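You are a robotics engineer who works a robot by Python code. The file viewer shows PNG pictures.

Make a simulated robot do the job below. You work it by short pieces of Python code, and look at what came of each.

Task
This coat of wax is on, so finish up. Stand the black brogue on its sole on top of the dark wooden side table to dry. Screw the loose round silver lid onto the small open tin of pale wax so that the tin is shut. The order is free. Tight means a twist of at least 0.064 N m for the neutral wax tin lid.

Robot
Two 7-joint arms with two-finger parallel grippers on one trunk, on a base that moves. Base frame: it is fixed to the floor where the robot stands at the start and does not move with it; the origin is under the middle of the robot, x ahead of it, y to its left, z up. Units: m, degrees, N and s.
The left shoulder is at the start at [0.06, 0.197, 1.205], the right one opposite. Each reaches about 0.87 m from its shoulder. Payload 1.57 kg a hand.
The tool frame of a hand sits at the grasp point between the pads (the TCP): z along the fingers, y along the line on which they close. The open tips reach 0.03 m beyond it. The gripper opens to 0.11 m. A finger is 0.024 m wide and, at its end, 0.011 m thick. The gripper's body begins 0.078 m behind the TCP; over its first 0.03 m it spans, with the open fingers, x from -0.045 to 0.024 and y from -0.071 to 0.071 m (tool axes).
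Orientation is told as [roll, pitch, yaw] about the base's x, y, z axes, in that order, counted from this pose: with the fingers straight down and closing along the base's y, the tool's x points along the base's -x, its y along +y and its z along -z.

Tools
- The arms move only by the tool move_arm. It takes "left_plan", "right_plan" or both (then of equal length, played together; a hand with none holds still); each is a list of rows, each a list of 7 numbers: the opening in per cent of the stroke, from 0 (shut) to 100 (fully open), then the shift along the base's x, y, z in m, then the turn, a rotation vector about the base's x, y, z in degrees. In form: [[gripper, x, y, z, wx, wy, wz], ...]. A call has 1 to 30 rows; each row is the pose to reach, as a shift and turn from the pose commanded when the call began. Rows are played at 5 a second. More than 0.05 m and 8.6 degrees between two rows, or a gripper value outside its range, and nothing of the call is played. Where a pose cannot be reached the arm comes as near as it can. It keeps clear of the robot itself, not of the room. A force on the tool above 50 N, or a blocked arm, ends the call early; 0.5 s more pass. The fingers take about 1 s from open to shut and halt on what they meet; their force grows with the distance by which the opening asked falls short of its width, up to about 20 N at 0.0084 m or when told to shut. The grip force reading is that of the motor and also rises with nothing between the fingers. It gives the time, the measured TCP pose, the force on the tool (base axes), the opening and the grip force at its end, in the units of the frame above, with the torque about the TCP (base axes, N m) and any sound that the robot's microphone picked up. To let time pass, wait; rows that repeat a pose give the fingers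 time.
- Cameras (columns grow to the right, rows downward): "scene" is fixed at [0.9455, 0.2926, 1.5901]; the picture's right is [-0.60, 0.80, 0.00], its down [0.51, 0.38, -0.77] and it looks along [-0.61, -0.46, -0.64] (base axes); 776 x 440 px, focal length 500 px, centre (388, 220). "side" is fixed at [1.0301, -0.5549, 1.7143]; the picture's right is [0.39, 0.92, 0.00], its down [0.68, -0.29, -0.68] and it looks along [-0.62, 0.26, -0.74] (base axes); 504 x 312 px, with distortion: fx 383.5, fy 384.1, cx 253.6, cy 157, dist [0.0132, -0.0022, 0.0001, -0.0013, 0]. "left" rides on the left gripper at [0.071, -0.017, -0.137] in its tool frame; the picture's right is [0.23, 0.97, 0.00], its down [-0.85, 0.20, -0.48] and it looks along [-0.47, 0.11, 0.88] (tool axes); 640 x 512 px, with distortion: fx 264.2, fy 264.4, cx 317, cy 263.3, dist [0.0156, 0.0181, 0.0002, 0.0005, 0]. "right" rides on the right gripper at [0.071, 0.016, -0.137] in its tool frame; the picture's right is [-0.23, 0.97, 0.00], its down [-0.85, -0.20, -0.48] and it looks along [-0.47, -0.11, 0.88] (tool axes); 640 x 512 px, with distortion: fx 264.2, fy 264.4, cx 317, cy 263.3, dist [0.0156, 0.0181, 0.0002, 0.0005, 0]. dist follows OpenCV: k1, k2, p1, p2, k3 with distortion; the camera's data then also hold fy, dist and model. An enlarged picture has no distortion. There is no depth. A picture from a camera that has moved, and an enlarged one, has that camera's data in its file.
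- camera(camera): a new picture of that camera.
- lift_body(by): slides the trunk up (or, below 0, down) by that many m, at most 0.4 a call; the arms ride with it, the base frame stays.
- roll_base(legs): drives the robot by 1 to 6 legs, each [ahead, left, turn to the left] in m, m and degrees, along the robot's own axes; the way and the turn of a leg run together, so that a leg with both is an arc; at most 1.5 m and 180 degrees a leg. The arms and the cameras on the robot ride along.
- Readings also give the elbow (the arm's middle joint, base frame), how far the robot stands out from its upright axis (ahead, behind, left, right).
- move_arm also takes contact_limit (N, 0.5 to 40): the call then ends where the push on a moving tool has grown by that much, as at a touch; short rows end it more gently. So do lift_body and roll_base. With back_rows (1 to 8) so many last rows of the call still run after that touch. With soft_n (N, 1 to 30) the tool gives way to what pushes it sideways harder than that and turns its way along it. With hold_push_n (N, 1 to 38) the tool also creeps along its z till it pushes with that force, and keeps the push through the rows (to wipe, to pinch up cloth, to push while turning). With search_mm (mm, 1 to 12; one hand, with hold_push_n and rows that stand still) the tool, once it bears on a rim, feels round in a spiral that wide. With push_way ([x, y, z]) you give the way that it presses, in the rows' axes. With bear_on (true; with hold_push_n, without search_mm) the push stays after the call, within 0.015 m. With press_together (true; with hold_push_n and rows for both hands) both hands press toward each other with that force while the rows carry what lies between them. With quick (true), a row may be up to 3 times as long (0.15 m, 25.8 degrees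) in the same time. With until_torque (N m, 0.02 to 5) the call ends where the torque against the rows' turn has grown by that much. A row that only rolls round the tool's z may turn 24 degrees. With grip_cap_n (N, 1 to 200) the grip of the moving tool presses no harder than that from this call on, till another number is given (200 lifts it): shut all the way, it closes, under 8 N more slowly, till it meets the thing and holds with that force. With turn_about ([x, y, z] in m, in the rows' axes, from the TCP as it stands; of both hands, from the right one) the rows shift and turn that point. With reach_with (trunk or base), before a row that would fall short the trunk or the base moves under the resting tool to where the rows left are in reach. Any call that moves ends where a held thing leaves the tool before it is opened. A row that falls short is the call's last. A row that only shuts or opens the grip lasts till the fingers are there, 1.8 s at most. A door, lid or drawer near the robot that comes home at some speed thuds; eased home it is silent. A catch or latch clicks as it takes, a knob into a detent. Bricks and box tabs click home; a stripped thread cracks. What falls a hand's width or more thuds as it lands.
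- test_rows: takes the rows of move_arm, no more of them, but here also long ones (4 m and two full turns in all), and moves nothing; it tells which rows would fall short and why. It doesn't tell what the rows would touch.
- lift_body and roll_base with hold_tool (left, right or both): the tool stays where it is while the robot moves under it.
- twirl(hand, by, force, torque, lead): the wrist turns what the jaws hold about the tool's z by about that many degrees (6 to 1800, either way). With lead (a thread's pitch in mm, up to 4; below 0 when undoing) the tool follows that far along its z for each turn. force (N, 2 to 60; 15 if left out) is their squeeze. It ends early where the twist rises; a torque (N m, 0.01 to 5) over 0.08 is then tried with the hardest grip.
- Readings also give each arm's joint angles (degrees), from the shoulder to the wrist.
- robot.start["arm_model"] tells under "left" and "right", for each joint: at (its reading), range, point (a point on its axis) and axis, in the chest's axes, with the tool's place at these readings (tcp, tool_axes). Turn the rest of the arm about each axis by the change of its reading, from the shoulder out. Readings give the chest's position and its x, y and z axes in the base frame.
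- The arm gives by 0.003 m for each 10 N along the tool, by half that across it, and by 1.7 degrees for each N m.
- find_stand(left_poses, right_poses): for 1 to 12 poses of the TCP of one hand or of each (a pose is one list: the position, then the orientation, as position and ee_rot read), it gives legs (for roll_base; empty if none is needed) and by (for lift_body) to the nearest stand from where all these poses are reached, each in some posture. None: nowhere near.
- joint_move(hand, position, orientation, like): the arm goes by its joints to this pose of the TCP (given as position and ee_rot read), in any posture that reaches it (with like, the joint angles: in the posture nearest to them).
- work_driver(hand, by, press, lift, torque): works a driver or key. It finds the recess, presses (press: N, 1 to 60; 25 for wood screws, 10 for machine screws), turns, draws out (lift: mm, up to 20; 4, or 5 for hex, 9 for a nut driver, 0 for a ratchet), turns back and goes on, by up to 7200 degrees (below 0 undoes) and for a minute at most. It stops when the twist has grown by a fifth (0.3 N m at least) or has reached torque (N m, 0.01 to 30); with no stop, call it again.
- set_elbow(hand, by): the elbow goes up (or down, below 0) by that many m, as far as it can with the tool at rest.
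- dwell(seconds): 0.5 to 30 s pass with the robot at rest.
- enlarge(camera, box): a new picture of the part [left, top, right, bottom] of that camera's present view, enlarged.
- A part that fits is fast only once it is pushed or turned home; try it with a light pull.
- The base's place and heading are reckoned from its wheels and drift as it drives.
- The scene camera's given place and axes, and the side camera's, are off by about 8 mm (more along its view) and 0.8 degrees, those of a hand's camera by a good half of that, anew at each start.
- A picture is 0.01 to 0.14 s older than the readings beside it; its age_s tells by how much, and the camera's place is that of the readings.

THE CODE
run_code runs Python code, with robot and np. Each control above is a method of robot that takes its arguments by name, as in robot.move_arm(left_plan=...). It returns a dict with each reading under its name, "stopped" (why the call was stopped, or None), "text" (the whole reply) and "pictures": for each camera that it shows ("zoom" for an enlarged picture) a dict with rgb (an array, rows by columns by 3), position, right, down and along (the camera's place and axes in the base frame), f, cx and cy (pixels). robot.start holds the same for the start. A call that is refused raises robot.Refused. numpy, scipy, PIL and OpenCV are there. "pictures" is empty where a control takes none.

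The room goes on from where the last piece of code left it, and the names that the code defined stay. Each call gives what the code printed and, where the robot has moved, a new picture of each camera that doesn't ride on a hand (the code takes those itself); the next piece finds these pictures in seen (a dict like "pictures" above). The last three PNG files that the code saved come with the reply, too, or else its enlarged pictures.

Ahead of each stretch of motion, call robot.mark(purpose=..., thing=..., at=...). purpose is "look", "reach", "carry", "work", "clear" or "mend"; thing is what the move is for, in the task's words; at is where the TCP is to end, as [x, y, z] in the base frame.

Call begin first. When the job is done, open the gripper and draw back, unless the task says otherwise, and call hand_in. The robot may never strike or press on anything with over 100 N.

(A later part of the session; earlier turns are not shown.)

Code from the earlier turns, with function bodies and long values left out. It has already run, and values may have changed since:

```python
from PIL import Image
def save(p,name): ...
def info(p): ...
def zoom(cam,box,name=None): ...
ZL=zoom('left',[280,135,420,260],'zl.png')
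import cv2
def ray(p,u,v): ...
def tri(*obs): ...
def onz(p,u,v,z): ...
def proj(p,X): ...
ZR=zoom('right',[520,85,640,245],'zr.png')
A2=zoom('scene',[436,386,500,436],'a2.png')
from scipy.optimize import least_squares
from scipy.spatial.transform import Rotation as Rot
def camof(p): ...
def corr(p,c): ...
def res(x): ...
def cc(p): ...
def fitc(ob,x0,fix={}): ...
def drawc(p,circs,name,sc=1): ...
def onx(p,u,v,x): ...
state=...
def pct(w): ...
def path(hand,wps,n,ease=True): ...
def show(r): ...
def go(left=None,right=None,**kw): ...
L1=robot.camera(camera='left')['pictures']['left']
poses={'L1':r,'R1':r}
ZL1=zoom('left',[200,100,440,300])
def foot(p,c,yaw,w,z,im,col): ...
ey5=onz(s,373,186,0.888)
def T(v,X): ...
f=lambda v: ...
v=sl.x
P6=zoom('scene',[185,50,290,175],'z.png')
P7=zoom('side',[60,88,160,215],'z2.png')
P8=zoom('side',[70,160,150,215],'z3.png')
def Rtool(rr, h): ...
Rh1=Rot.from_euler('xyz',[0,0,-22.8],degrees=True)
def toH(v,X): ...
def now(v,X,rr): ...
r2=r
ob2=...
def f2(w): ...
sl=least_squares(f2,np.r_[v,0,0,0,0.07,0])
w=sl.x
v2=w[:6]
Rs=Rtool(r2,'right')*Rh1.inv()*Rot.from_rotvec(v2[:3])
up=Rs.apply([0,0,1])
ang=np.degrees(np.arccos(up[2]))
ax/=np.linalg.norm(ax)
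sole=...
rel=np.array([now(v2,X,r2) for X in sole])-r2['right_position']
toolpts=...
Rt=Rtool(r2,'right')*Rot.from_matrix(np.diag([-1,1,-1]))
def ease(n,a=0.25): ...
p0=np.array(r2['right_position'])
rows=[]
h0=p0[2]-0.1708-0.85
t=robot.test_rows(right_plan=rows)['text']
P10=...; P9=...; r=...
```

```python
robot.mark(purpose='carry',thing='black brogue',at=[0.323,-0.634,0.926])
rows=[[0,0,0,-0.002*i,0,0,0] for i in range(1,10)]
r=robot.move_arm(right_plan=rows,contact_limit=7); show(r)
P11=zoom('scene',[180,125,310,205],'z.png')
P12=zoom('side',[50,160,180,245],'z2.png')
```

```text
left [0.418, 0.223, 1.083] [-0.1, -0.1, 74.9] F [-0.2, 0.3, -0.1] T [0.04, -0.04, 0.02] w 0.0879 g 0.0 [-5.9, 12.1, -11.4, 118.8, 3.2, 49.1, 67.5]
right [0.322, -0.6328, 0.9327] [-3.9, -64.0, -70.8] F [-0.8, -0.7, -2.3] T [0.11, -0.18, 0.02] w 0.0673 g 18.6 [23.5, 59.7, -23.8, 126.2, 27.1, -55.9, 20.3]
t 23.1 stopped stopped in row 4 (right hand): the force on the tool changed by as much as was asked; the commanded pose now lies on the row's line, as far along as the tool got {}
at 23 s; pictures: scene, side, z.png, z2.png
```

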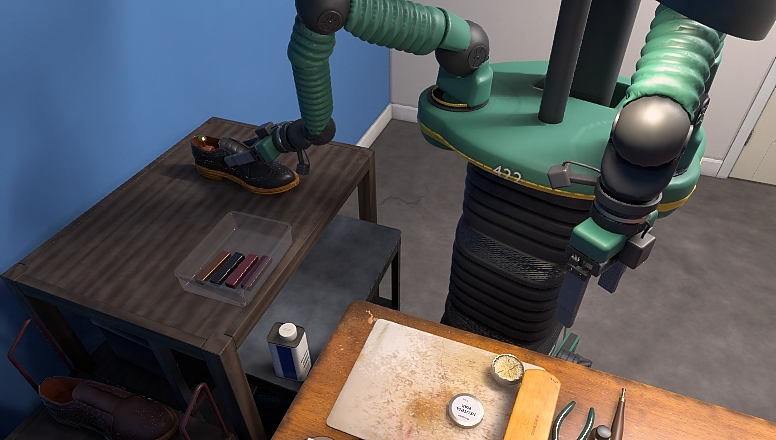

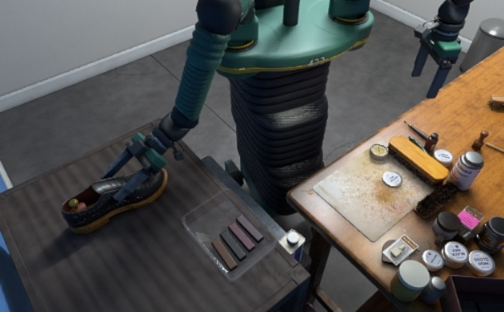

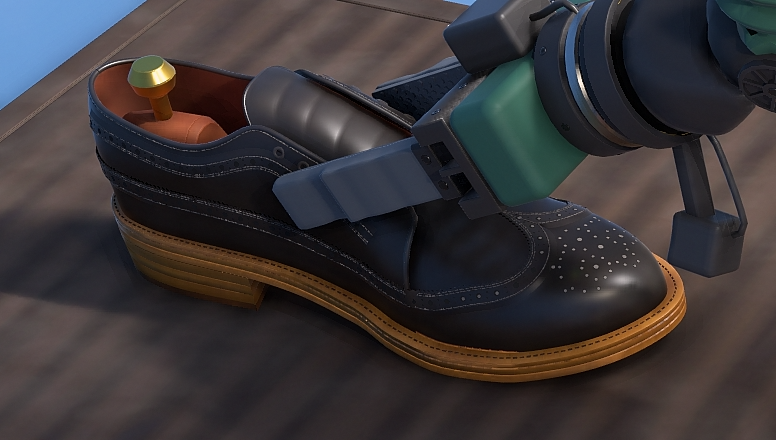

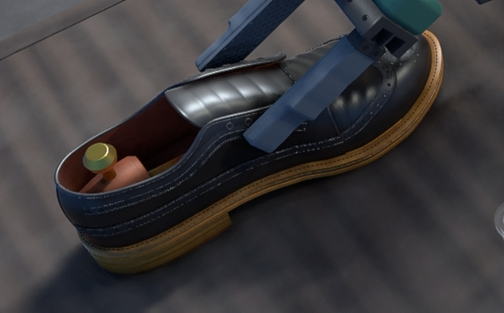

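```python
p0=np.array(r['right_position'])
rows=[[66,0,0,-0.001,0,0,0],[76,0,0,-0.001,0,0,0],[90,0,0,-0.001,0,0,0],[100,0,0,0.001,0,0,0]]
for t in ease(13):
    s=max(0,(t-0.15)/0.85)
    rows.append([100,0.01*s,0.13*s*s*(3-2*s),0.001+0.17*(1-(1-t)**1.5),*(-ax*55*s).tolist()])
t=robot.test_rows(right_plan=rows)['text']; print(t)
if 'every row' in t:
    robot.mark(purpose='clear',thing='black brogue',at=(p0+rows[-1][1:4]).round(3).tolist())
    r=robot.move_arm(right_plan=rows); show(r)
    P11=zoom('scene',[180,125,310,205],'z.png')
    P12=zoom('side',[50,160,180,245],'z2.png')
```

```text
every row is in reach
left [0.4181, 0.2253, 1.082] [-0.1, 0.0, 74.9] F [-0.7, -0.1, 0.1] T [-0.02, 0.0, 0.0] w 0.0879 g 0.1 [-5.9, 12.2, -11.4, 118.8, 3.2, 49.1, 67.5]
right [0.3333, -0.5047, 1.1029] [-0.6, -9.0, -73.0] F [0.7, 0.3, 0.6] T [0.02, -0.03, -0.01] w 0.11 g 0.0 [-9.2, 26.9, -67.1, 113.0, 27.9, 50.3, 2.3]
t 27.7 stopped None {}
at 28 s; pictures: scene, side, z.png, z2.png
```

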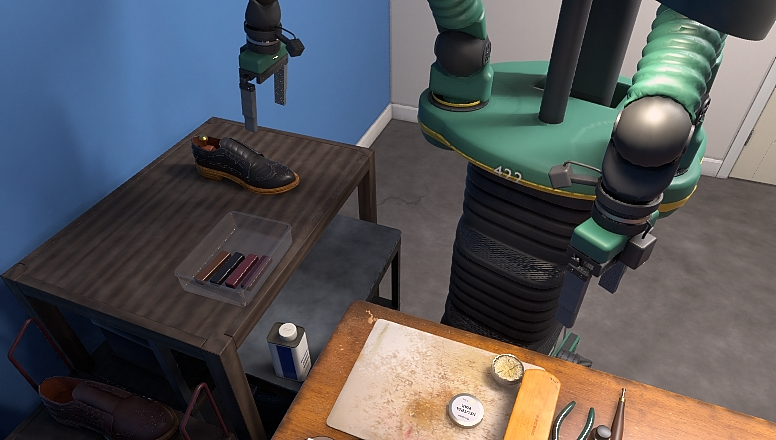

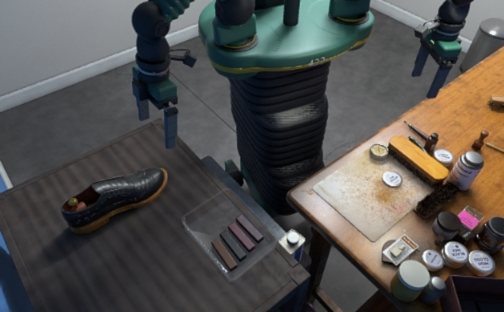

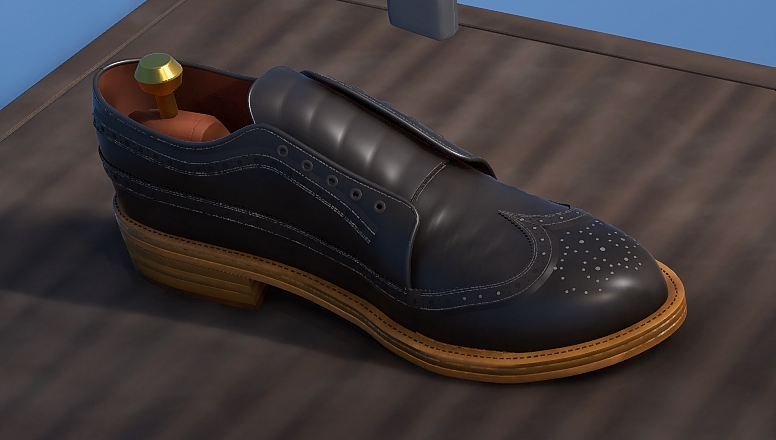

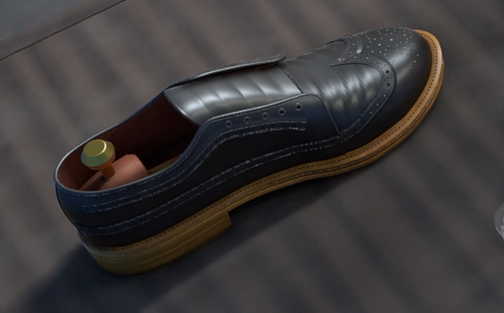

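```python
robot.mark(purpose='reach',thing='tin of pale wax',at=[0.4224,0.1435,0.915])
rows=path('left',[(0.422,0.165,0.99,95,72),(0.4224,0.1435,0.915,102.5,70)],10)
r=go(left=rows); print(r['text'][r['text'].find('left joints'):][:80])
L2=robot.camera(camera='left')['pictures']['left']; save(L2,'l1.png'); rL2=r
u,v_=proj(L2,[0.4224,0.1435,0.825]); print(u,v_)
ZT=zoom('left',[int(u-65),int(v_-52),int(u+65),int(v_+52)],'z.png'); print(info(ZT))
```

```text
left max step 0.0252 4.71
left [0.421, 0.1453, 0.9168] [0.0, -0.2, 102.5] F [0.5, -0.2, -0.1] T [-0.05, 0.0, 0.04] w 0.0769 g 0.1 [-16.4, 36.7, -9.2, 121.7, 14.0, 22.5, 98.6]
right [0.3335, -0.5051, 1.1029] [-0.6, -9.0, -73.0] F [0.3, 0.0, 0.1] T [-0.02, 0.01, 0.01] w 0.11 g 0.0 [-9.3, 26.8, -67.2, 113.1, 27.9, 50.3, 2.3]
t 31.0 stopped None {}
left joints allow a turn about the tool's z of: [340.0, -70.0]
trunk travel left
315.08719192450064 212.30062059571839
{'position': array([0.4518, 0.0763, 1.0527]), 'right': array([-0.9024, -0.431 , -0.0032]), 'down': array([-0.3792,  0.7904,  0.4811]), 'along': array([-0.2049,  0.4353, -0.8766]), 'f': 1301.7, 'cx': 330.0, 'cy': 507.8, 'age_s': 0.088}
at 31 s; pictures: scene, side, l1.png, z.png
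```

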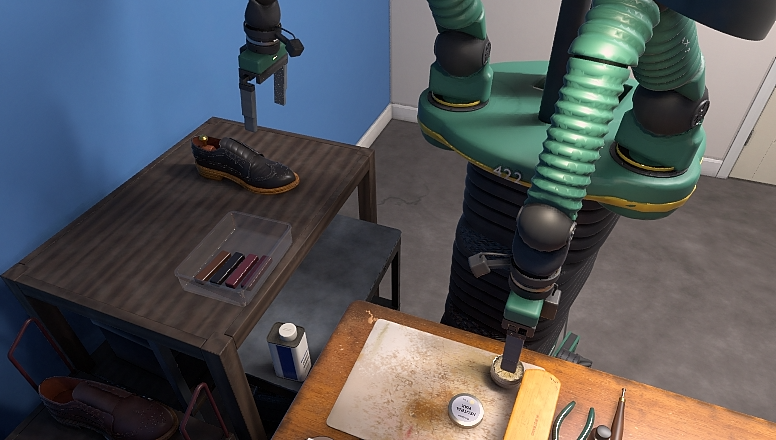

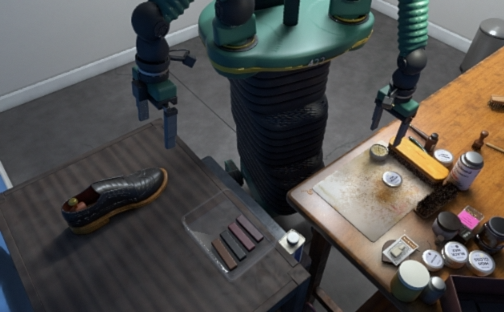

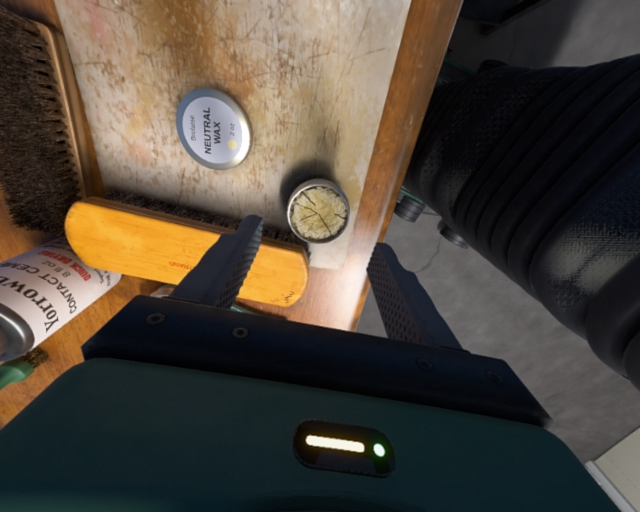

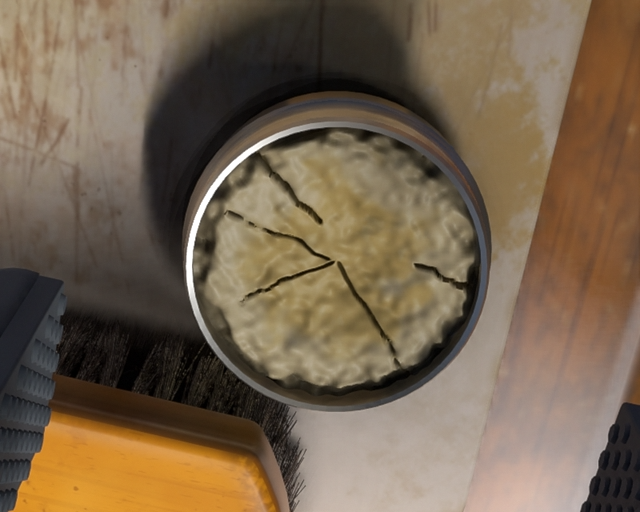

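```python
def toolR(rr,h): return (Rtool(rr,h)*Rot.from_matrix(np.diag([-1,1,-1])))
def tool2w(rr,h,X): return toolR(rr,h).apply(X)+np.array(rr[h+'_position'])
ZF1=zoom('left',[225,200,285,260]); ZF2=zoom('left',[350,228,410,288])
w_=rL2['left_width']/2
for Z_,sg,n in ((ZF1,-1,'f1.png'),(ZF2,1,'f2.png')):
    im=np.clip(255*(np.asarray(Z_['rgb'])/255.)**0.6,0,255).astype('uint8').copy()
    for X in ([0.012,sg*w_,0.03],[-0.012,sg*w_,0.03],[0.012,sg*(w_+0.011),0.03]):
        q=proj(Z_,tool2w(rL2,'left',X)); print(sg,X,q.round(1)); cv2.circle(im,tuple(np.round(q).astype(int).tolist()),3,(255,0,0),1)
    Image.fromarray(im).save(n)
ZLid=zoom('left',[165,80,275,180],'z.png')
```

```text
-1 [0.012, -0.03845, 0.03] [374.3 128. ]
-1 [-0.012, -0.03845, 0.03] [336.6 405.8]
-1 [0.012, -0.049449999999999994, 0.03] [229.6  96.3]
1 [0.012, 0.03845, 0.03] [267.7  99.4]
1 [-0.012, 0.03845, 0.03] [175.6 353.1]
1 [0.012, 0.049449999999999994, 0.03] [397.8 127.9]
at 31 s; pictures: f1.png, f2.png, z.png
```

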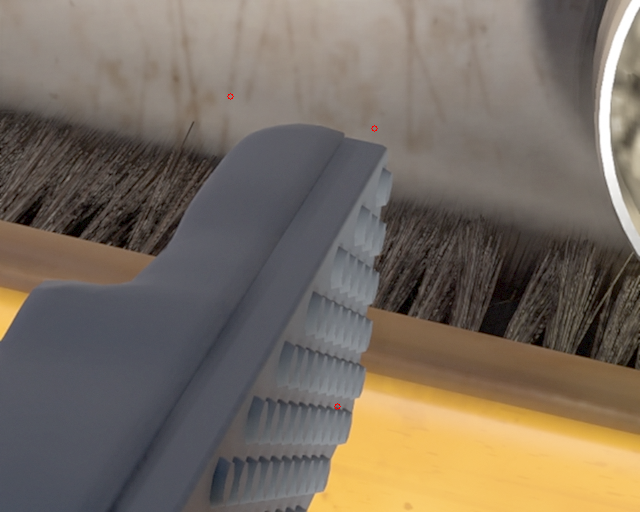

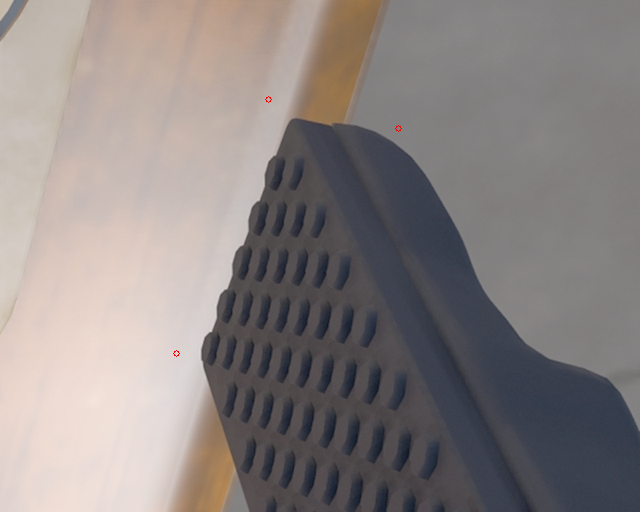

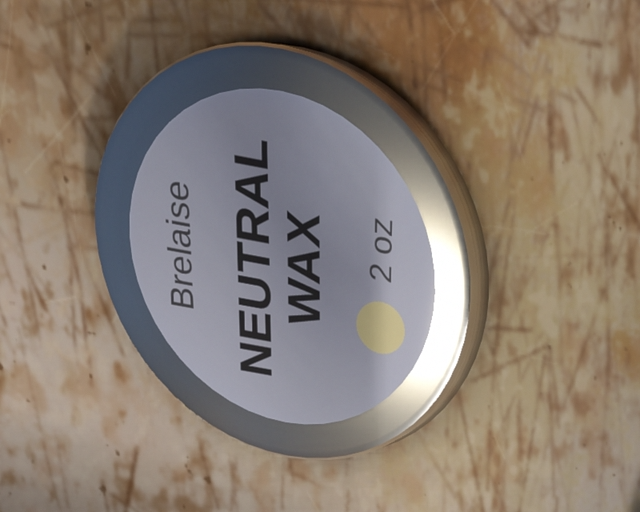

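```python
RT0=toolR(robot.start,'left').as_matrix()
def hc(p,rr,c):
    """left-camera picture p (taken at reading rr) corrected by mount error c (tool axes)"""
    Rt=toolR(rr,'left').as_matrix()
    return corr(p,np.r_[Rt@c[:3],Rt@c[3:]])
r0=robot.start; rL1=poses['L1']
def ortho(p,x0,x1,y0,y1,z,res=0.0005):
    xs=np.arange(x0,x1,res); ys=np.arange(y0,y1,res); X,Y=np.meshgrid(xs,ys,indexing='ij')
    P=np.stack([X,Y,np.full_like(X,z)],-1)-p['position']; d=P@p['along']; x=P@p['right']/d; y=P@p['down']/d
    if 'dist' in p:
        k1,k2,p1,p2,_=p['dist'];r2_=x*x+y*y;s=1+k1*r2_+k2*r2_*r2_
        x,y=x*s+2*p1*x*y+p2*(r2_+2*x*x),y*s+p1*(r2_+2*y*y)+2*p2*x*y
    return cv2.remap(np.asarray(p['rgb']).astype('uint8'),(p['cx']+p['f']*x).astype('float32'),(p['cy']+p.get('fy',p['f'])*y).astype('float32'),cv2.INTER_CUBIC)
def blob(p,u,v,rad):
    im=np.asarray(p['rgb']).astype(float); yy,xx=np.mgrid[:im.shape[0],:im.shape[1]]
    m=(xx-u)**2+(yy-v)**2<rad**2; s=(im[...,0]+im[...,1])/2-im[...,2]; s=np.clip(s-0.4*s[m].max(),0,None)*m
    return (s*xx).sum()/s.sum(),(s*yy).sum()/s.sum()
d1=blob(L1,*proj(L1,[0.5104,0.1232,0.8187]),6); print(d1)
ho={'crack':[(ZL,r0,336,151),(ZL1,rL1,303,38),(ZT,rL2,335,260)],
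 'c2':[(ZL,r0,330,111),(ZL1,rL1,330,20),(ZT,rL2,415,265)],
 'c3':[(ZL,r0,316,163),(ZL1,rL1,292,22),(ZT,rL2,322,223)],
 'dot':[(ZL,r0,220.5,361),(L1,rL1,*d1),(ZLid,rL2,380.5,327.5)],
 'br3':[(ZL,r0,577,238),(ZL1,rL1,299,219)]}
hn=list(ho)
def hres(x):
    c=x[:6]; pe=x[6:15].reshape(3,3); P=x[15:].reshape(-1,3)
    out=[c[:3]/0.003,c[3:]/np.radians(0.35),pe.ravel()/0.0006]
    for n,X in zip(hn,P):
        for p,rr,u,v in ho[n]:
            i=[r0 is rr,rL1 is rr,rL2 is rr].index(True)
            out.append((proj(hc(p,rr,c),X+pe[i])-[u+0,v+0])/p['f']/0.001)
    for Z_,X,u,v in ((ZF1,[0.012,-w_-0.0007,0.03],386,147),(ZF2,[0.012,w_+0.0007,0.03],293,119),(ZF2,[-0.012,w_+0.0007,0.03],203,365),(ZF1,[-0.012,-w_-0.0007,0.03],350,425)):
        out.append((proj(hc(Z_,rL2,c),tool2w(rL2,'left',X))-[u,v])/Z_['f']/0.003)
    return np.concatenate(out)
xh0=np.r_[np.zeros(15),np.concatenate([tri(*[(p,u,v) for p,rr,u,v in ho[n]])[0] for n in hn])]
sh=least_squares(hres,xh0); cL=sh.x[:6]
print((cL[:3]*1000).round(1),np.degrees(cL[3:]).round(2),(sh.x[6:15]*1000).round(1)); print(sh.x[15:].reshape(-1,3).round(4)); print(sh.fun.round(1))
print(np.sqrt(np.diag(np.linalg.inv(sh.jac.T@sh.jac)))[15:18])
rimT=[(186,270),(205,195),(260,143),(335,121),(410,141),(465,194),(487,265),(470,335),(420,388),(340,411),(262,392),(205,340)]
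rimL=[(264,150),(283,92),(338,74),(392,96),(412,155),(390,211),(335,233),(283,210)]
print('rim',fitc([(hc(ZT,rL2,cL),rimT),(hc(ZL,r0,cL),rimL)],[0.42,0.144,0.83,0.027]))
labT=[(130,225),(160,130),(240,88),(330,110),(405,190),(435,290),(400,385),(310,424),(220,395),(155,320)]
print('label',fitc([(hc(ZLid,rL2,cL),labT),(hc(ZL,r0,cL),[(148,396),(206,342),(264,396),(206,451)])],[0.52,0.12,0.817,0.022]))
```

```text
(np.float64(244.2925203653419), np.float64(98.65761540360405))
[ 0.5 -1.9 -1.3] [-0.03  0.4   0.12] [ 0.5  0.1  0.2  0.3 -0.5  0.3 -0.8  0.4 -0.5]
[[0.422  0.1433 0.8186]
 [0.4088 0.1362 0.8238]
 [0.4275 0.1365 0.8235]
 [0.5104 0.1221 0.8161]
 [0.4274 0.2281 0.8515]]
[ 0.2 -0.6 -0.4 -0.1  1.1  0.4  0.8  0.2  0.4  0.4 -0.9  0.5 -1.3  0.6
 -0.9  0.1 -0.5  0.5 -0.6 -0.8  0.1 -0.4 -0.7 -1.6  0.5  0.7  0.3 -0.5
  0.6 -0.2  0.7  0.7 -0.1  1.2 -0.3  1.2 -0.5 -0.8 -0.5 -0.3  0.2  0.3
  0.2  0.7  0.3 -0.3 -0.  -0.5  0.8  0.4 -0.1]
[0.00051896 0.00061631 0.00218739]
rim (array([0.422 , 0.1416, 0.8334, 0.0266]), 0.00071)
label (array([0.5223, 0.1182, 0.8282, 0.0224]), 0.00062)
at 31 s; pictures: none, as the robot has not moved
```

```python
for z in (0.827,0.829,0.831):
    print('rim',fitc([(hc(ZT,rL2,cL),rimT)],[0.42,0.144,z,0.027],{2:z}))
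def labelpts(p,seed):
    im=cv2.GaussianBlur(np.asarray(p['rgb']).astype('uint8'),(0,0),1.0)
    g=im.astype(float); pts=[]
    for t in np.linspace(0,2*np.pi,60,endpoint=False):
        rs=np.linspace(seed[3]-0.0016,seed[3]+0.0016,65)
        uv=np.array([proj(p,[seed[0]+q*np.cos(t),seed[1]+q*np.sin(t),seed[2]]) for q in rs]).astype('float32')
        val=cv2.remap(g,uv[:,0][None],uv[:,1][None],cv2.INTER_LINEAR)[0]
        gr=np.linalg.norm(np.diff(val,axis=0),axis=1); i=gr.argmax(); pts.append((uv[i]+uv[i+1])/2)
    return pts
pl=hc(ZLid,rL2,cL)
for z in (0.815,0.817,0.819):
    s0,_=fitc([(pl,labT)],[0.52,0.12,z,0.023],{2:z}); print('label',fitc([(pl,labelpts(pl,s0))],s0,{2:z}))
pl0=hc(ZL,r0,cL); print('label L0',fitc([(pl0,labelpts(pl0,[0.5266,0.121,0.817,0.0235]))],[0.5266,0.121,0.817,0.0235],{2:0.817}))
s0,_=fitc([(hc(ZT,rL2,cL),rimT)],[0.42,0.144,0.829,0.027],{2:0.829})
drawc(hc(ZT,rL2,cL),[(s0,(255,0,0)),((s0[0],s0[1],0.819,0.029),(0,255,0)),((s0[0],s0[1],0.806,0.028),(0,255,255))],'o1.png')
```

```text
rim (array([0.4209, 0.1434, 0.827 , 0.0271]), 0.00016)
rim (array([0.4212, 0.1428, 0.829 , 0.0269]), 0.00016)
rim (array([0.4215, 0.1422, 0.831 , 0.0266]), 0.00016)
label (array([0.526 , 0.1204, 0.815 , 0.0235]), 5e-05)
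label (array([0.5253, 0.1201, 0.817 , 0.0233]), 5e-05)
label (array([0.5247, 0.1197, 0.819 , 0.0231]), 5e-05)
label L0 (array([0.5272, 0.1195, 0.817 , 0.0235]), 0.00012)
at 31 s; pictures: o1.png
```

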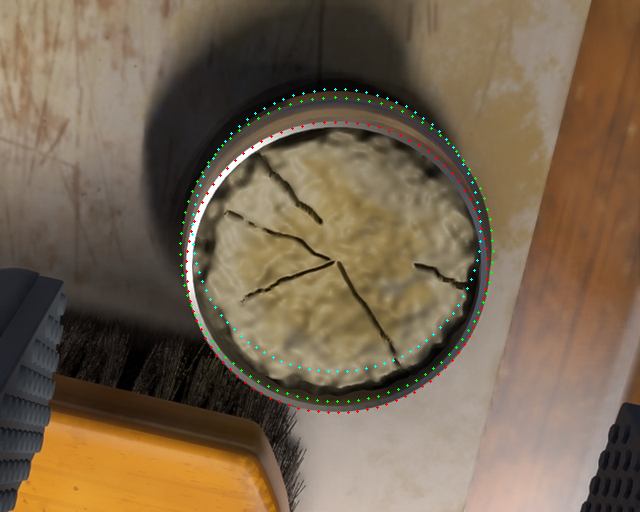

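```python
def to(hand,target,n,yaw=None,g=None,via=(),r_=None):
    """rows that bring the measured TCP to target"""
    st=state[hand]; off=st['p']-np.array((r_ or r)[hand+'_position'])
    wps=[(*(np.array(w[:3])+off),w[3],w[4]) for w in via]+[(*(np.array(target)+off),st['yaw'] if yaw is None else yaw,st['g'] if g is None else g)]
    return path(hand,wps,n)
robot.mark(purpose='reach',thing='tin of pale wax',at=[0.4212,0.1432,0.841])
r=go(left=to('left',[0.4212,0.1432,0.841],7,g=68))
rL3=r; L3=robot.camera(camera='left')['pictures']['left']; save(L3,'l1.png')
u,v_=proj(L3,[0.4212,0.1434,0.825]); print(u,v_)
ZT3=zoom('left',[int(u-90),int(v_-72),int(u+90),int(v_+72)],'z.png')
u,v_=proj(L3,[0.526,0.12,0.815]); print(u,v_)
ZLid3=zoom('left',[int(u-80),int(v_-70),int(u+80),int(v_+70)],'z2.png')
```

```text
left max step 0.0139 0.0
left [0.4193, 0.1441, 0.8398] [0.1, -0.2, 102.6] F [0.0, 0.1, 0.3] T [-0.01, 0.03, -0.01] w 0.0754 g 0.0 [-13.1, 49.8, -5.0, 117.7, 16.8, 13.1, 96.1]
right [0.3335, -0.5051, 1.103] [-0.6, -9.0, -73.0] F [0.1, -1.0, 0.6] T [0.02, -0.02, -0.02] w 0.11 g 0.0 [-9.3, 26.7, -67.2, 113.1, 27.9, 50.3, 2.3]
t 32.8 stopped None {}
313.74822721755464 250.38380397196082
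156.79640847546372 131.05037790672714
at 33 s; pictures: scene, side, l1.png, z.png, z2.png
```

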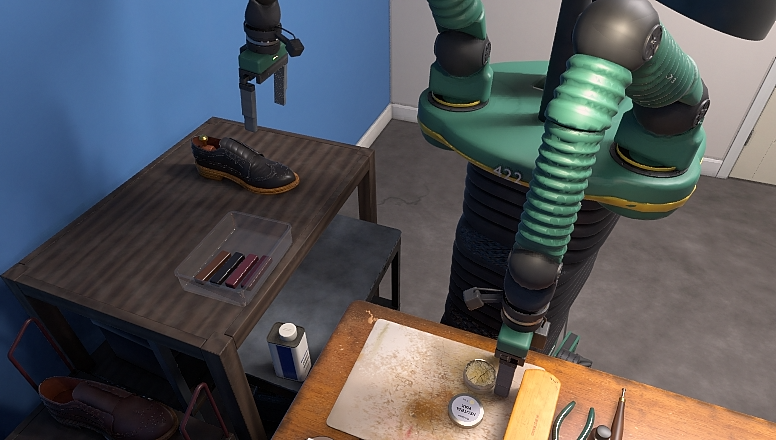

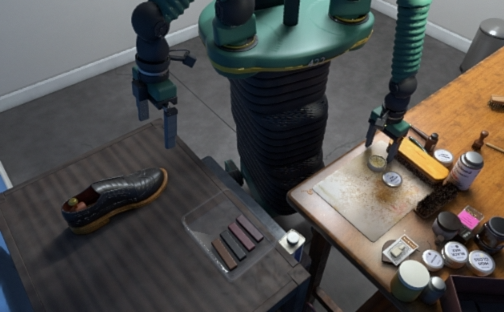

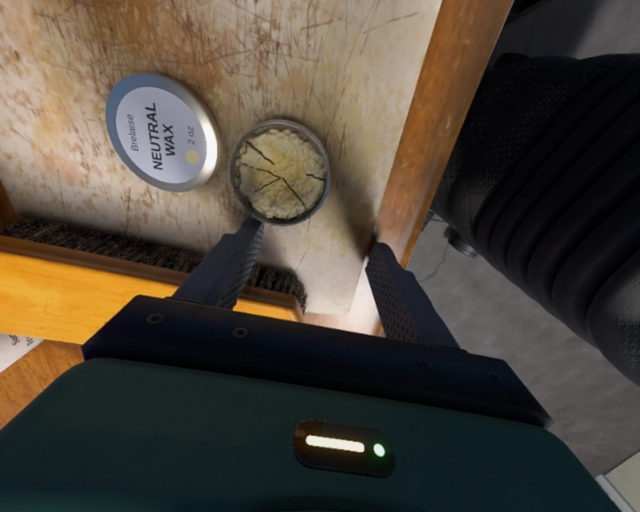

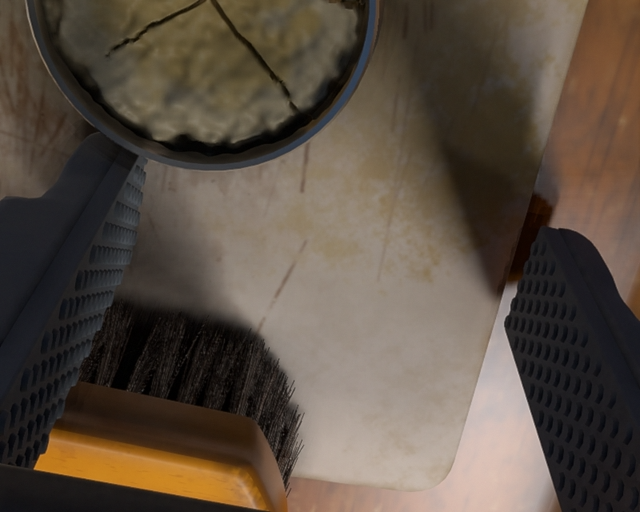

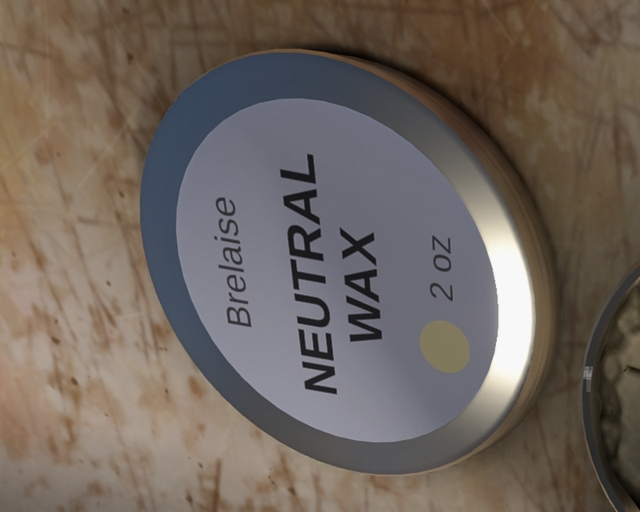

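```python
print(r['text'])
ZT3=zoom('left',[210,110,350,235],'z.png')
A4=zoom('scene',[440,350,525,430],'z2.png')
A5=zoom('side',[355,135,415,195],'z3.png')
```

```text
time: 32.8
left_position: [0.4193, 0.1441, 0.8398]
left_ee_rot: [0.1, -0.2, 102.6]
left_contact_force: [0.0, 0.1, 0.3]
left_wrist_torque: [-0.01, 0.03, -0.01]
left_width: 0.0754
left_grasp_force: 0.0
left_joint angles: [-13.1, 49.8, -5.0, 117.7, 16.8, 13.1, 96.1]
left_elbow: [0.3133, 0.139, 1.3784]
right_position: [0.3335, -0.5051, 1.103]
right_ee_rot: [-0.6, -9.0, -73.0]
right_contact_force: [0.1, -1.0, 0.6]
right_wrist_torque: [0.02, -0.02, -0.02]
right_width: 0.11
right_grasp_force: 0.0
right_joint angles: [-9.3, 26.7, -67.2, 113.1, 27.9, 50.3, 2.3]
right_elbow: [0.2163, -0.2019, 1.4745]
left joints allow a turn about the tool's z of: [340.0, -110.0]
trunk travel left (down, up): [-0.7, 0.29]
robot x, y, heading: [0.0042, 0.0032, 0.2]
stands out: [0.48, 0.323, 0.304, 0.539]
chest position: [0.0034, -0.0013, 1.2043]
chest axes: [[1.0, 0.0, -0.0021], [0.0, 1.0, 0.001], [0.0021, -0.001, 1.0]]
at 33 s; pictures: z.png, z2.png, z3.png
```

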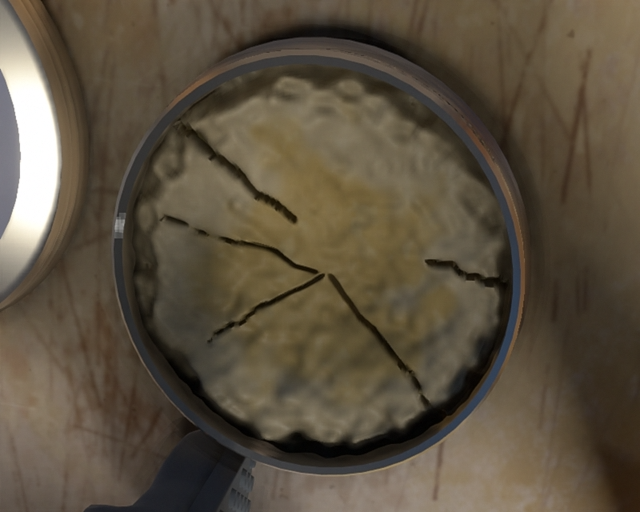

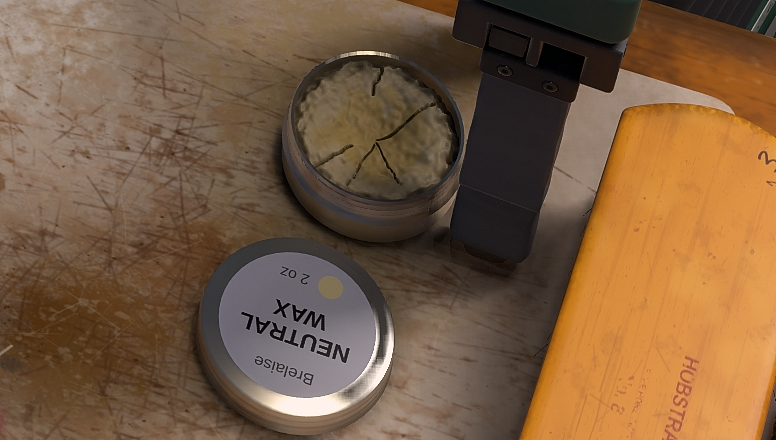

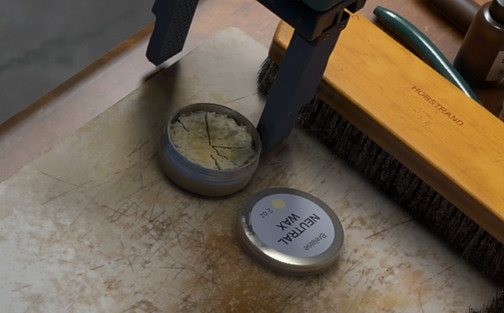

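```python
p3=hc(ZT3,rL3,cL)
print('crack new',tri((p3,328,273),(cc(A4),375,143),(cc(A5),211,145)))
print('dot L2/L3',tri((hc(ZLid,rL2,cL),380.5,327.5),(hc(ZLid3,rL3,cL),445,347)))
print('dot all',tri((hc(ZLid,rL2,cL),380.5,327.5),(hc(ZLid3,rL3,cL),445,347),(hc(ZL,r0,cL),220.5,361),(cc(A2),423.5,143),(cc(ZR),387,365)))
rim3=[(114,240),(128,170),(185,100),(250,65),(320,55),(400,75),(470,130),(510,200),(522,280),(505,355),(455,425),(400,460),(335,473),(250,457),(185,415),(135,340)]
for z in (0.825,0.827,0.829):
    print('rim',fitc([(p3,rim3)],[0.45,0.11,z,0.027],{2:z}), fitc([(hc(ZT,rL2,cL),rimT)],[0.42,0.144,z,0.027],{2:z}))
pl3=hc(ZLid3,rL3,cL)
for z in (0.813,0.815,0.817):
    s0,_=fitc([(pl3,[(177,230),(290,98),(498,310),(385,442)])],[0.52,0.12,z,0.023],{2:z}); s1,_=fitc([(pl,labT)],[0.52,0.12,z,0.023],{2:z})
    print('label',fitc([(pl3,labelpts(pl3,s0))],s0,{2:z}),fitc([(pl,labelpts(pl,s1))],s1,{2:z}))
# mat height by matching the mat's texture between the two left views
for z in np.arange(0.796,0.812,0.002):
    sc=[]
    for box in ((0.46,0.51,0.035,0.075),(0.565,0.62,0.07,0.16),(0.42,0.46,0.04,0.075)):
        a=cv2.cvtColor(ortho(hc(L2,rL2,cL),*box,z),cv2.COLOR_RGB2GRAY).astype('float32'); b=cv2.cvtColor(ortho(hc(L3,rL3,cL),*box,z),cv2.COLOR_RGB2GRAY).astype('float32')
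        a-=cv2.GaussianBlur(a,(0,0),6); b-=cv2.GaussianBlur(b,(0,0),6)
        sc.append(np.round(np.array(cv2.phaseCorrelate(cv2.GaussianBlur(a,(0,0),1),cv2.GaussianBlur(b,(0,0),1),cv2.createHanningWindow(a.shape[::-1],cv2.CV_32F))[0])[::-1]*0.5,1))
    print(round(z,3),sc)
```

```text
crack new (array([0.4595, 0.1107, 0.8216]), [0.001, 0.0009, 0.001])
dot L2/L3 (array([0.5087, 0.1228, 0.8166]), [0.0006, 0.0006])
dot all (array([0.5094, 0.1225, 0.8181]), [0.0008, 0.0016, 0.0014, 0.0008, 0.0012])
rim (array([0.4591, 0.111 , 0.825 , 0.0274]), 0.00023) (array([0.4206, 0.144 , 0.825 , 0.0274]), 0.00016)
rim (array([0.459 , 0.1105, 0.827 , 0.027 ]), 0.00023) (array([0.4209, 0.1434, 0.827 , 0.0271]), 0.00016)
rim (array([0.459 , 0.1101, 0.829 , 0.0266]), 0.00023) (array([0.4212, 0.1428, 0.829 , 0.0269]), 0.00016)
label (array([0.526 , 0.122 , 0.813 , 0.0236]), 6e-05) (array([0.5265, 0.1208, 0.813 , 0.0237]), 5e-05)
label (array([0.5251, 0.1215, 0.815 , 0.0233]), 5e-05) (array([0.526 , 0.1204, 0.815 , 0.0235]), 5e-05)
label (array([0.5242, 0.1209, 0.817 , 0.023 ]), 5e-05) (array([0.5253, 0.1201, 0.817 , 0.0233]), 5e-05)
0.796 [array([-0.1,  1.3]), array([0.6, 1.8]), array([-0.2,  1.1])]
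0.798 [array([-0.3,  1.1]), array([0.2, 1.9]), array([-0.2,  1.1])]
0.8 [array([-0.2,  1.3]), array([-0.3,  1.7]), array([-0.1,  1.2])]
0.802 [array([-0.4,  1.3]), array([-0.8,  1.4]), array([-0.1,  1.3])]
0.804 [array([-0.6,  1.3]), array([-1.2,  1.5]), array([-0.2,  1.3])]
0.806 [array([-0.8,  1.4]), array([-1.7,  1.2]), array([-0.1,  1.4])]
0.808 [array([-0.5,  1.5]), array([-2.3,  0.9]), array([-0.1,  1.5])]
0.81 [array([-0.8,  1.6]), array([-2.9,  0.7]), array([-0.1,  1.6])]
0.812 [array([-0.9,  1.7]), array([-3.3,  0.7]), array([-0. ,  1.6])]
at 33 s; pictures: none, as the robot has not moved
```

```python
robot.mark(purpose='reach',thing='silver lid',at=[0.5255,0.1212,0.858])
rows=to('left',[0.5255,0.1212,0.858],15,yaw=162,g=70,via=[(0.419,0.146,0.872,103,68),(0.445,0.14,0.90,118,68),(0.515,0.124,0.895,155,70)])
t=robot.test_rows(left_plan=rows)['text']; print(t); print(np.round(rows,3))
```

```text
left max step 0.0175 6.92
every row is in reach
[[ 6.8000e+01 -0.0000e+00  0.0000e+00  6.0000e-03  0.0000e+00  0.0000e+00
   1.5000e-02]
 [ 6.8000e+01 -0.0000e+00  2.0000e-03  2.2000e-02  0.0000e+00  0.0000e+00
   2.1200e-01]
 [ 6.8000e+01  1.0000e-03  2.0000e-03  3.8000e-02  0.0000e+00  0.0000e+00
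   1.2310e+00]
 [ 6.8000e+01  9.0000e-03 -0.0000e+00  5.2000e-02  0.0000e+00  0.0000e+00
   6.3490e+00]
 [ 6.8000e+01  2.2000e-02 -3.0000e-03  6.0000e-02  0.0000e+00  0.0000e+00
   1.3264e+01]
 [ 6.8050e+01  3.2000e-02 -6.0000e-03  6.0000e-02  0.0000e+00  0.0000e+00
   1.8980e+01]
 [ 6.8297e+01  4.3000e-02 -8.0000e-03  6.0000e-02  0.0000e+00  0.0000e+00
   2.4495e+01]
 [ 6.8682e+01  5.4000e-02 -1.0000e-02  6.0000e-02  0.0000e+00  0.0000e+00
   3.0012e+01]
 [ 6.9123e+01  6.4000e-02 -1.3000e-02  5.9000e-02  0.0000e+00  0.0000e+00
   3.5529e+01]
 [ 6.9543e+01  7.5000e-02 -1.5000e-02  5.8000e-02  0.0000e+00  0.0000e+00
   4.1045e+01]
 [ 6.9862e+01  8.5000e-02 -1.8000e-02  5.7000e-02  0.0000e+00  0.0000e+00
   4.6559e+01]
 [ 6.9999e+01  9.5000e-02 -2.0000e-02  5.5000e-02  0.0000e+00  0.0000e+00
   5.1994e+01]
 [ 7.0000e+01  1.0100e-01 -2.2000e-02  4.1000e-02  0.0000e+00  0.0000e+00
   5.6165e+01]
 [ 7.0000e+01  1.0500e-01 -2.3000e-02  2.4000e-02  0.0000e+00  0.0000e+00
   5.8666e+01]
 [ 7.0000e+01  1.0600e-01 -2.3000e-02  1.8000e-02  0.0000e+00  0.0000e+00
   5.9500e+01]]
at 33 s; pictures: scene, side
```

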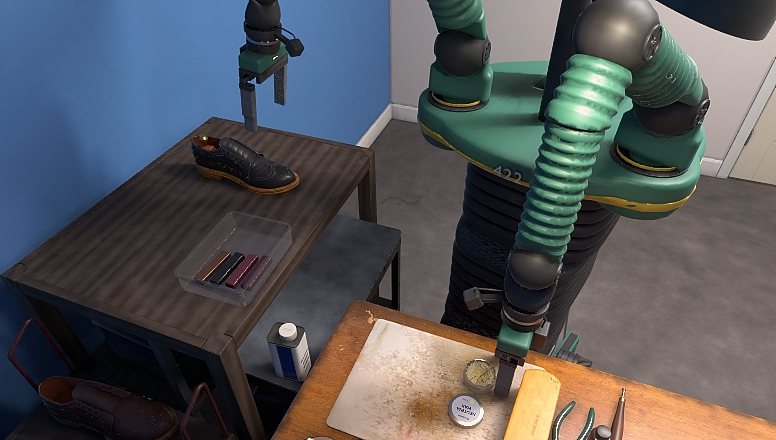

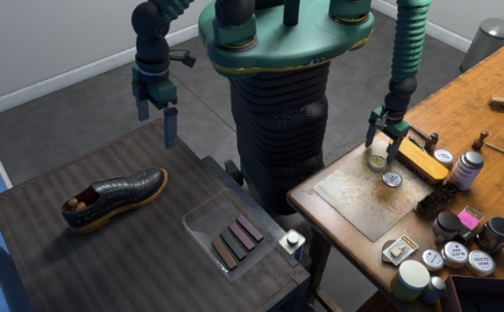

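```python
r=go(left=rows); print(r['text'][r['text'].find('left joints'):][:70])
rL4=r; L4=robot.camera(camera='left')['pictures']['left']; save(L4,'l1.png')
u,v_=proj(L4,[0.5255,0.1212,0.815]); print(u,v_)
ZLid4=zoom('left',[int(u-75),int(v_-60),int(u+75),int(v_+60)],'z.png')
p4=hc(ZLid4,rL4,cL)
for z in (0.812,0.814,0.816,0.818):
    s0=np.array([0.5255,0.1212,z,0.0233])
    for _ in range(3): s0,e=fitc([(p4,labelpts(p4,s0))],s0,{2:z})
    print(s0,e)
drawc(p4,[(s0,(255,0,0))],'z.png')
```

```text
left [0.5264, 0.1193, 0.8592] [-0.4, -0.2, 162.0] F [0.5, 0.2, 0.6] T [0.02, -0.03, 0.02] w 0.0767 g 0.1 [-25.9, 58.8, -22.5, 92.4, 33.5, 35.5, 147.4]
right [0.3334, -0.5055, 1.102] [-0.6, -9.0, -73.0] F [0.3, 0.6, -0.6] T [0.02, 0.01, 0.03] w 0.11 g 0.1 [-9.4, 26.6, -67.3, 113.2, 27.8, 50.3, 2.3]
t 36.3 stopped None {}
left joints allow a turn about the tool's z of: [360.0, -20.0]
trunk t
315.3153917450741 236.77175203079275
[0.5256 0.1209 0.812  0.0239] 0.00015
[0.5264 0.1208 0.814  0.0237] 0.00012
[0.5272 0.1207 0.816  0.0234] 0.00014
[0.528  0.1206 0.818  0.0232] 0.00012
at 36 s; pictures: scene, side, l1.png, z.png
```

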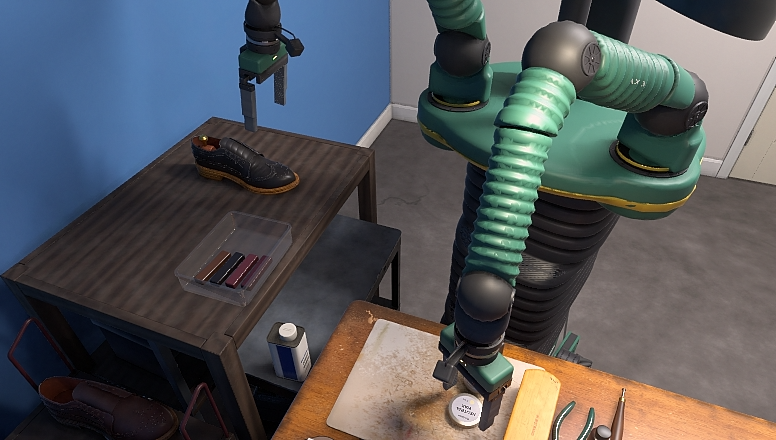

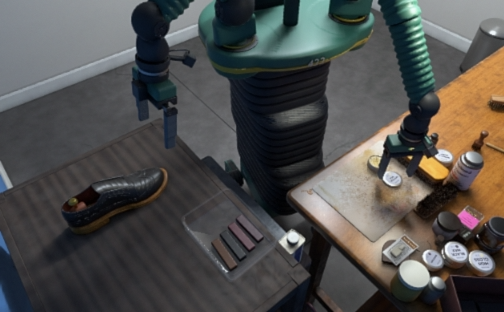

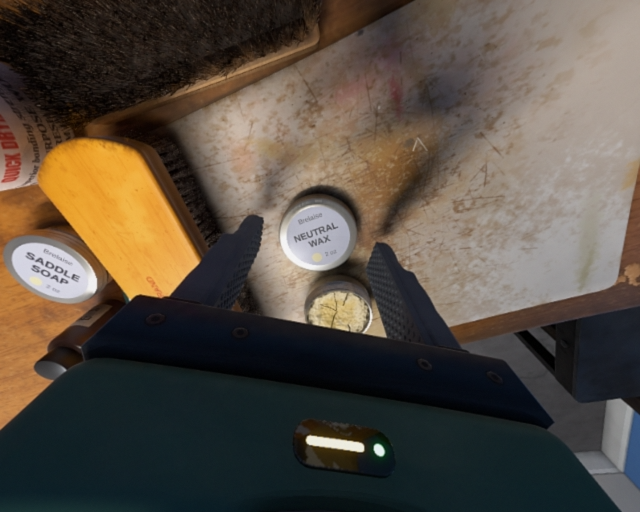

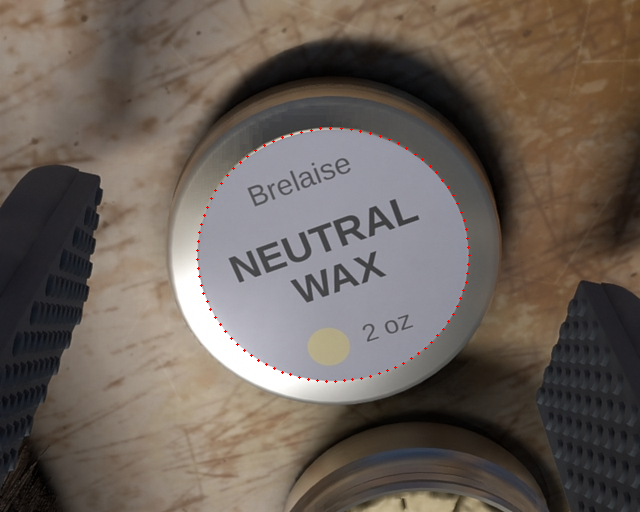

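```python
def lin(hand,rr,target,yaw,n,g0_,g1_=None):
    p0=np.array(rr[hand+'_position']); dR=(Rot.from_euler('z',yaw,degrees=True)*Rtool(rr,hand).inv()).as_rotvec(degrees=True)
    g1_=g0_ if g1_ is None else g1_
    return [[g0_+(g1_-g0_)*t,*((np.array(target)-p0)*t).tolist(),*(dR*t).tolist()] for t in ease(n)]
robot.mark(purpose='reach',thing='silver lid',at=[0.526,0.121,0.8345])
r=robot.move_arm(left_plan=lin('left',r,[0.526,0.121,0.8348],162,6,70,66),contact_limit=3); show(r)
rL5=r
ZLid5=zoom('left',[235,190,395,318],'z.png')
A6=zoom('scene',[435,365,520,440],'z2.png')
p5=hc(ZLid5,rL5,cL)
for z in (0.812,0.814):
    s0=np.array([0.526,0.121,z,0.0237])
    for _ in range(3): s0,e=fitc([(p5,labelpts(p5,s0))],s0,{2:z})
    print(s0,e)
```

```text
left [0.5268, 0.1209, 0.835] [0.1, 0.4, 161.9] F [-0.1, -0.2, 1.1] T [0.05, -0.01, 0.01] w 0.0731 g 0.0 [-24.1, 61.9, -20.6, 91.0, 34.9, 33.2, 145.8]
right [0.3335, -0.5055, 1.1019] [-0.6, -9.0, -73.0] F [0.1, -0.7, -0.1] T [0.02, -0.01, 0.0] w 0.11 g 0.1 [-9.4, 26.7, -67.3, 113.2, 27.8, 50.3, 2.3]
t 38.0 stopped None {}
[0.5236 0.1204 0.812  0.024 ] 0.00015
[0.5245 0.1203 0.814  0.0237] 0.00015
at 38 s; pictures: scene, side, z.png, z2.png
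```

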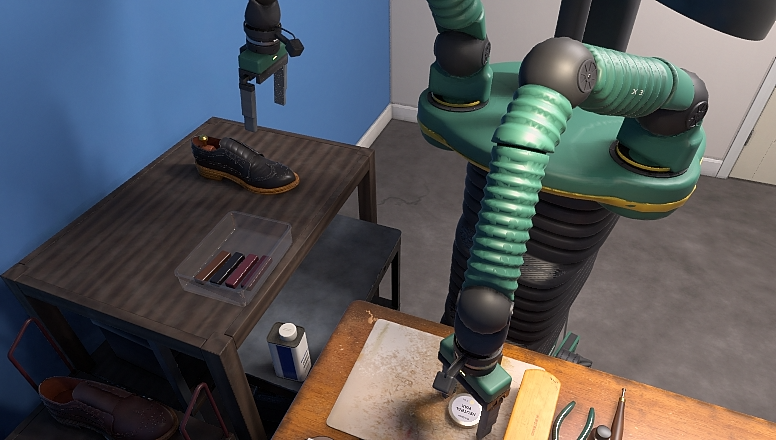

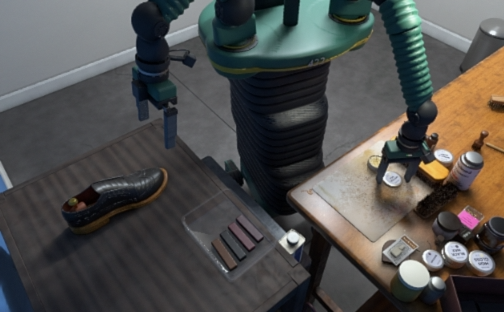

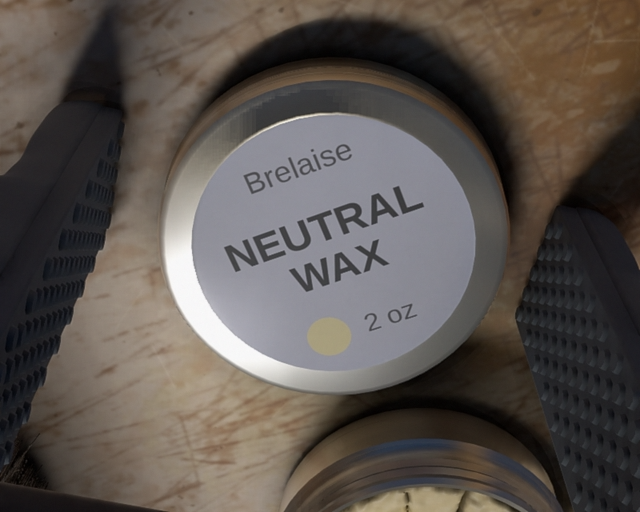

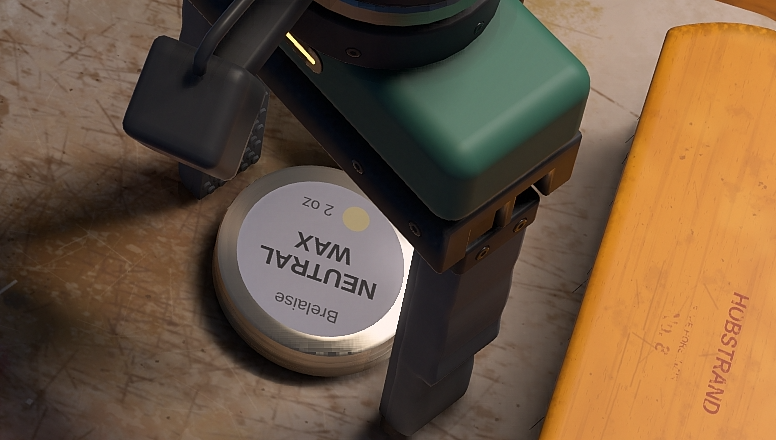

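```python
robot.mark(purpose='reach',thing='silver lid',at=[0.5245,0.1204,0.835])
r=robot.move_arm(left_plan=[[62,-0.0015,-0.0003,0,0,0,0],[58,-0.0022,-0.0005,0,0,0,0],[54,-0.0022,-0.0005,0,0,0,0],[0,-0.0022,-0.0005,0,0,0,0]]); show(r)
def lidInTool(rr,name='z.png',guess=None):
    Z_=zoom('left',[235,190,395,318]); p=hc(Z_,rr,cL)
    Rt=toolR(rr,'left'); P0=np.array(rr['left_position'])
    # camera in a frame with z up = -tool z
    F=np.diag([1,-1,-1.]); q=dict(p)
    q['position']=F@Rt.inv().apply(p['position']-P0)
    for k in ('right','down','along'): q[k]=F@Rt.inv().apply(p[k])
    s0=np.array([0,0,-0.0215,0.0237]) if guess is None else np.array(guess)
    for _ in range(4):
        pts=labelpts(q,s0); s0,e=fitc([(q,pts)],s0,{3:0.0237})
    drawc(q,[(s0,(255,0,0))],name)
    return s0*[1,-1,-1,1],e,q,pts
s,e,q,pts=lidInTool(r); print(s,e)
rL6=r
```

```text
left [0.525, 0.1201, 0.8345] [0.3, -0.1, 161.9] F [0.6, -0.1, 0.8] T [-0.02, -0.02, -0.01] w 0.0579 g 19.9 [-24.2, 61.9, -20.7, 91.0, 34.8, 33.7, 146.0]
right [0.3337, -0.5054, 1.1019] [-0.6, -9.0, -73.0] F [0.8, 0.3, -0.4] T [0.01, -0.02, 0.01] w 0.11 g 0.0 [-9.4, 26.7, -67.3, 113.2, 27.8, 50.3, 2.3]
t 40.0 stopped None {'left_mean force': [-0.43, -0.15, 1.24], 'right_mean force': [-0.05, -0.1, -0.19]}
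[-0.0011 -0.0016  0.0213  0.0237] 0.00014
at 40 s; pictures: scene, side, z.png
```

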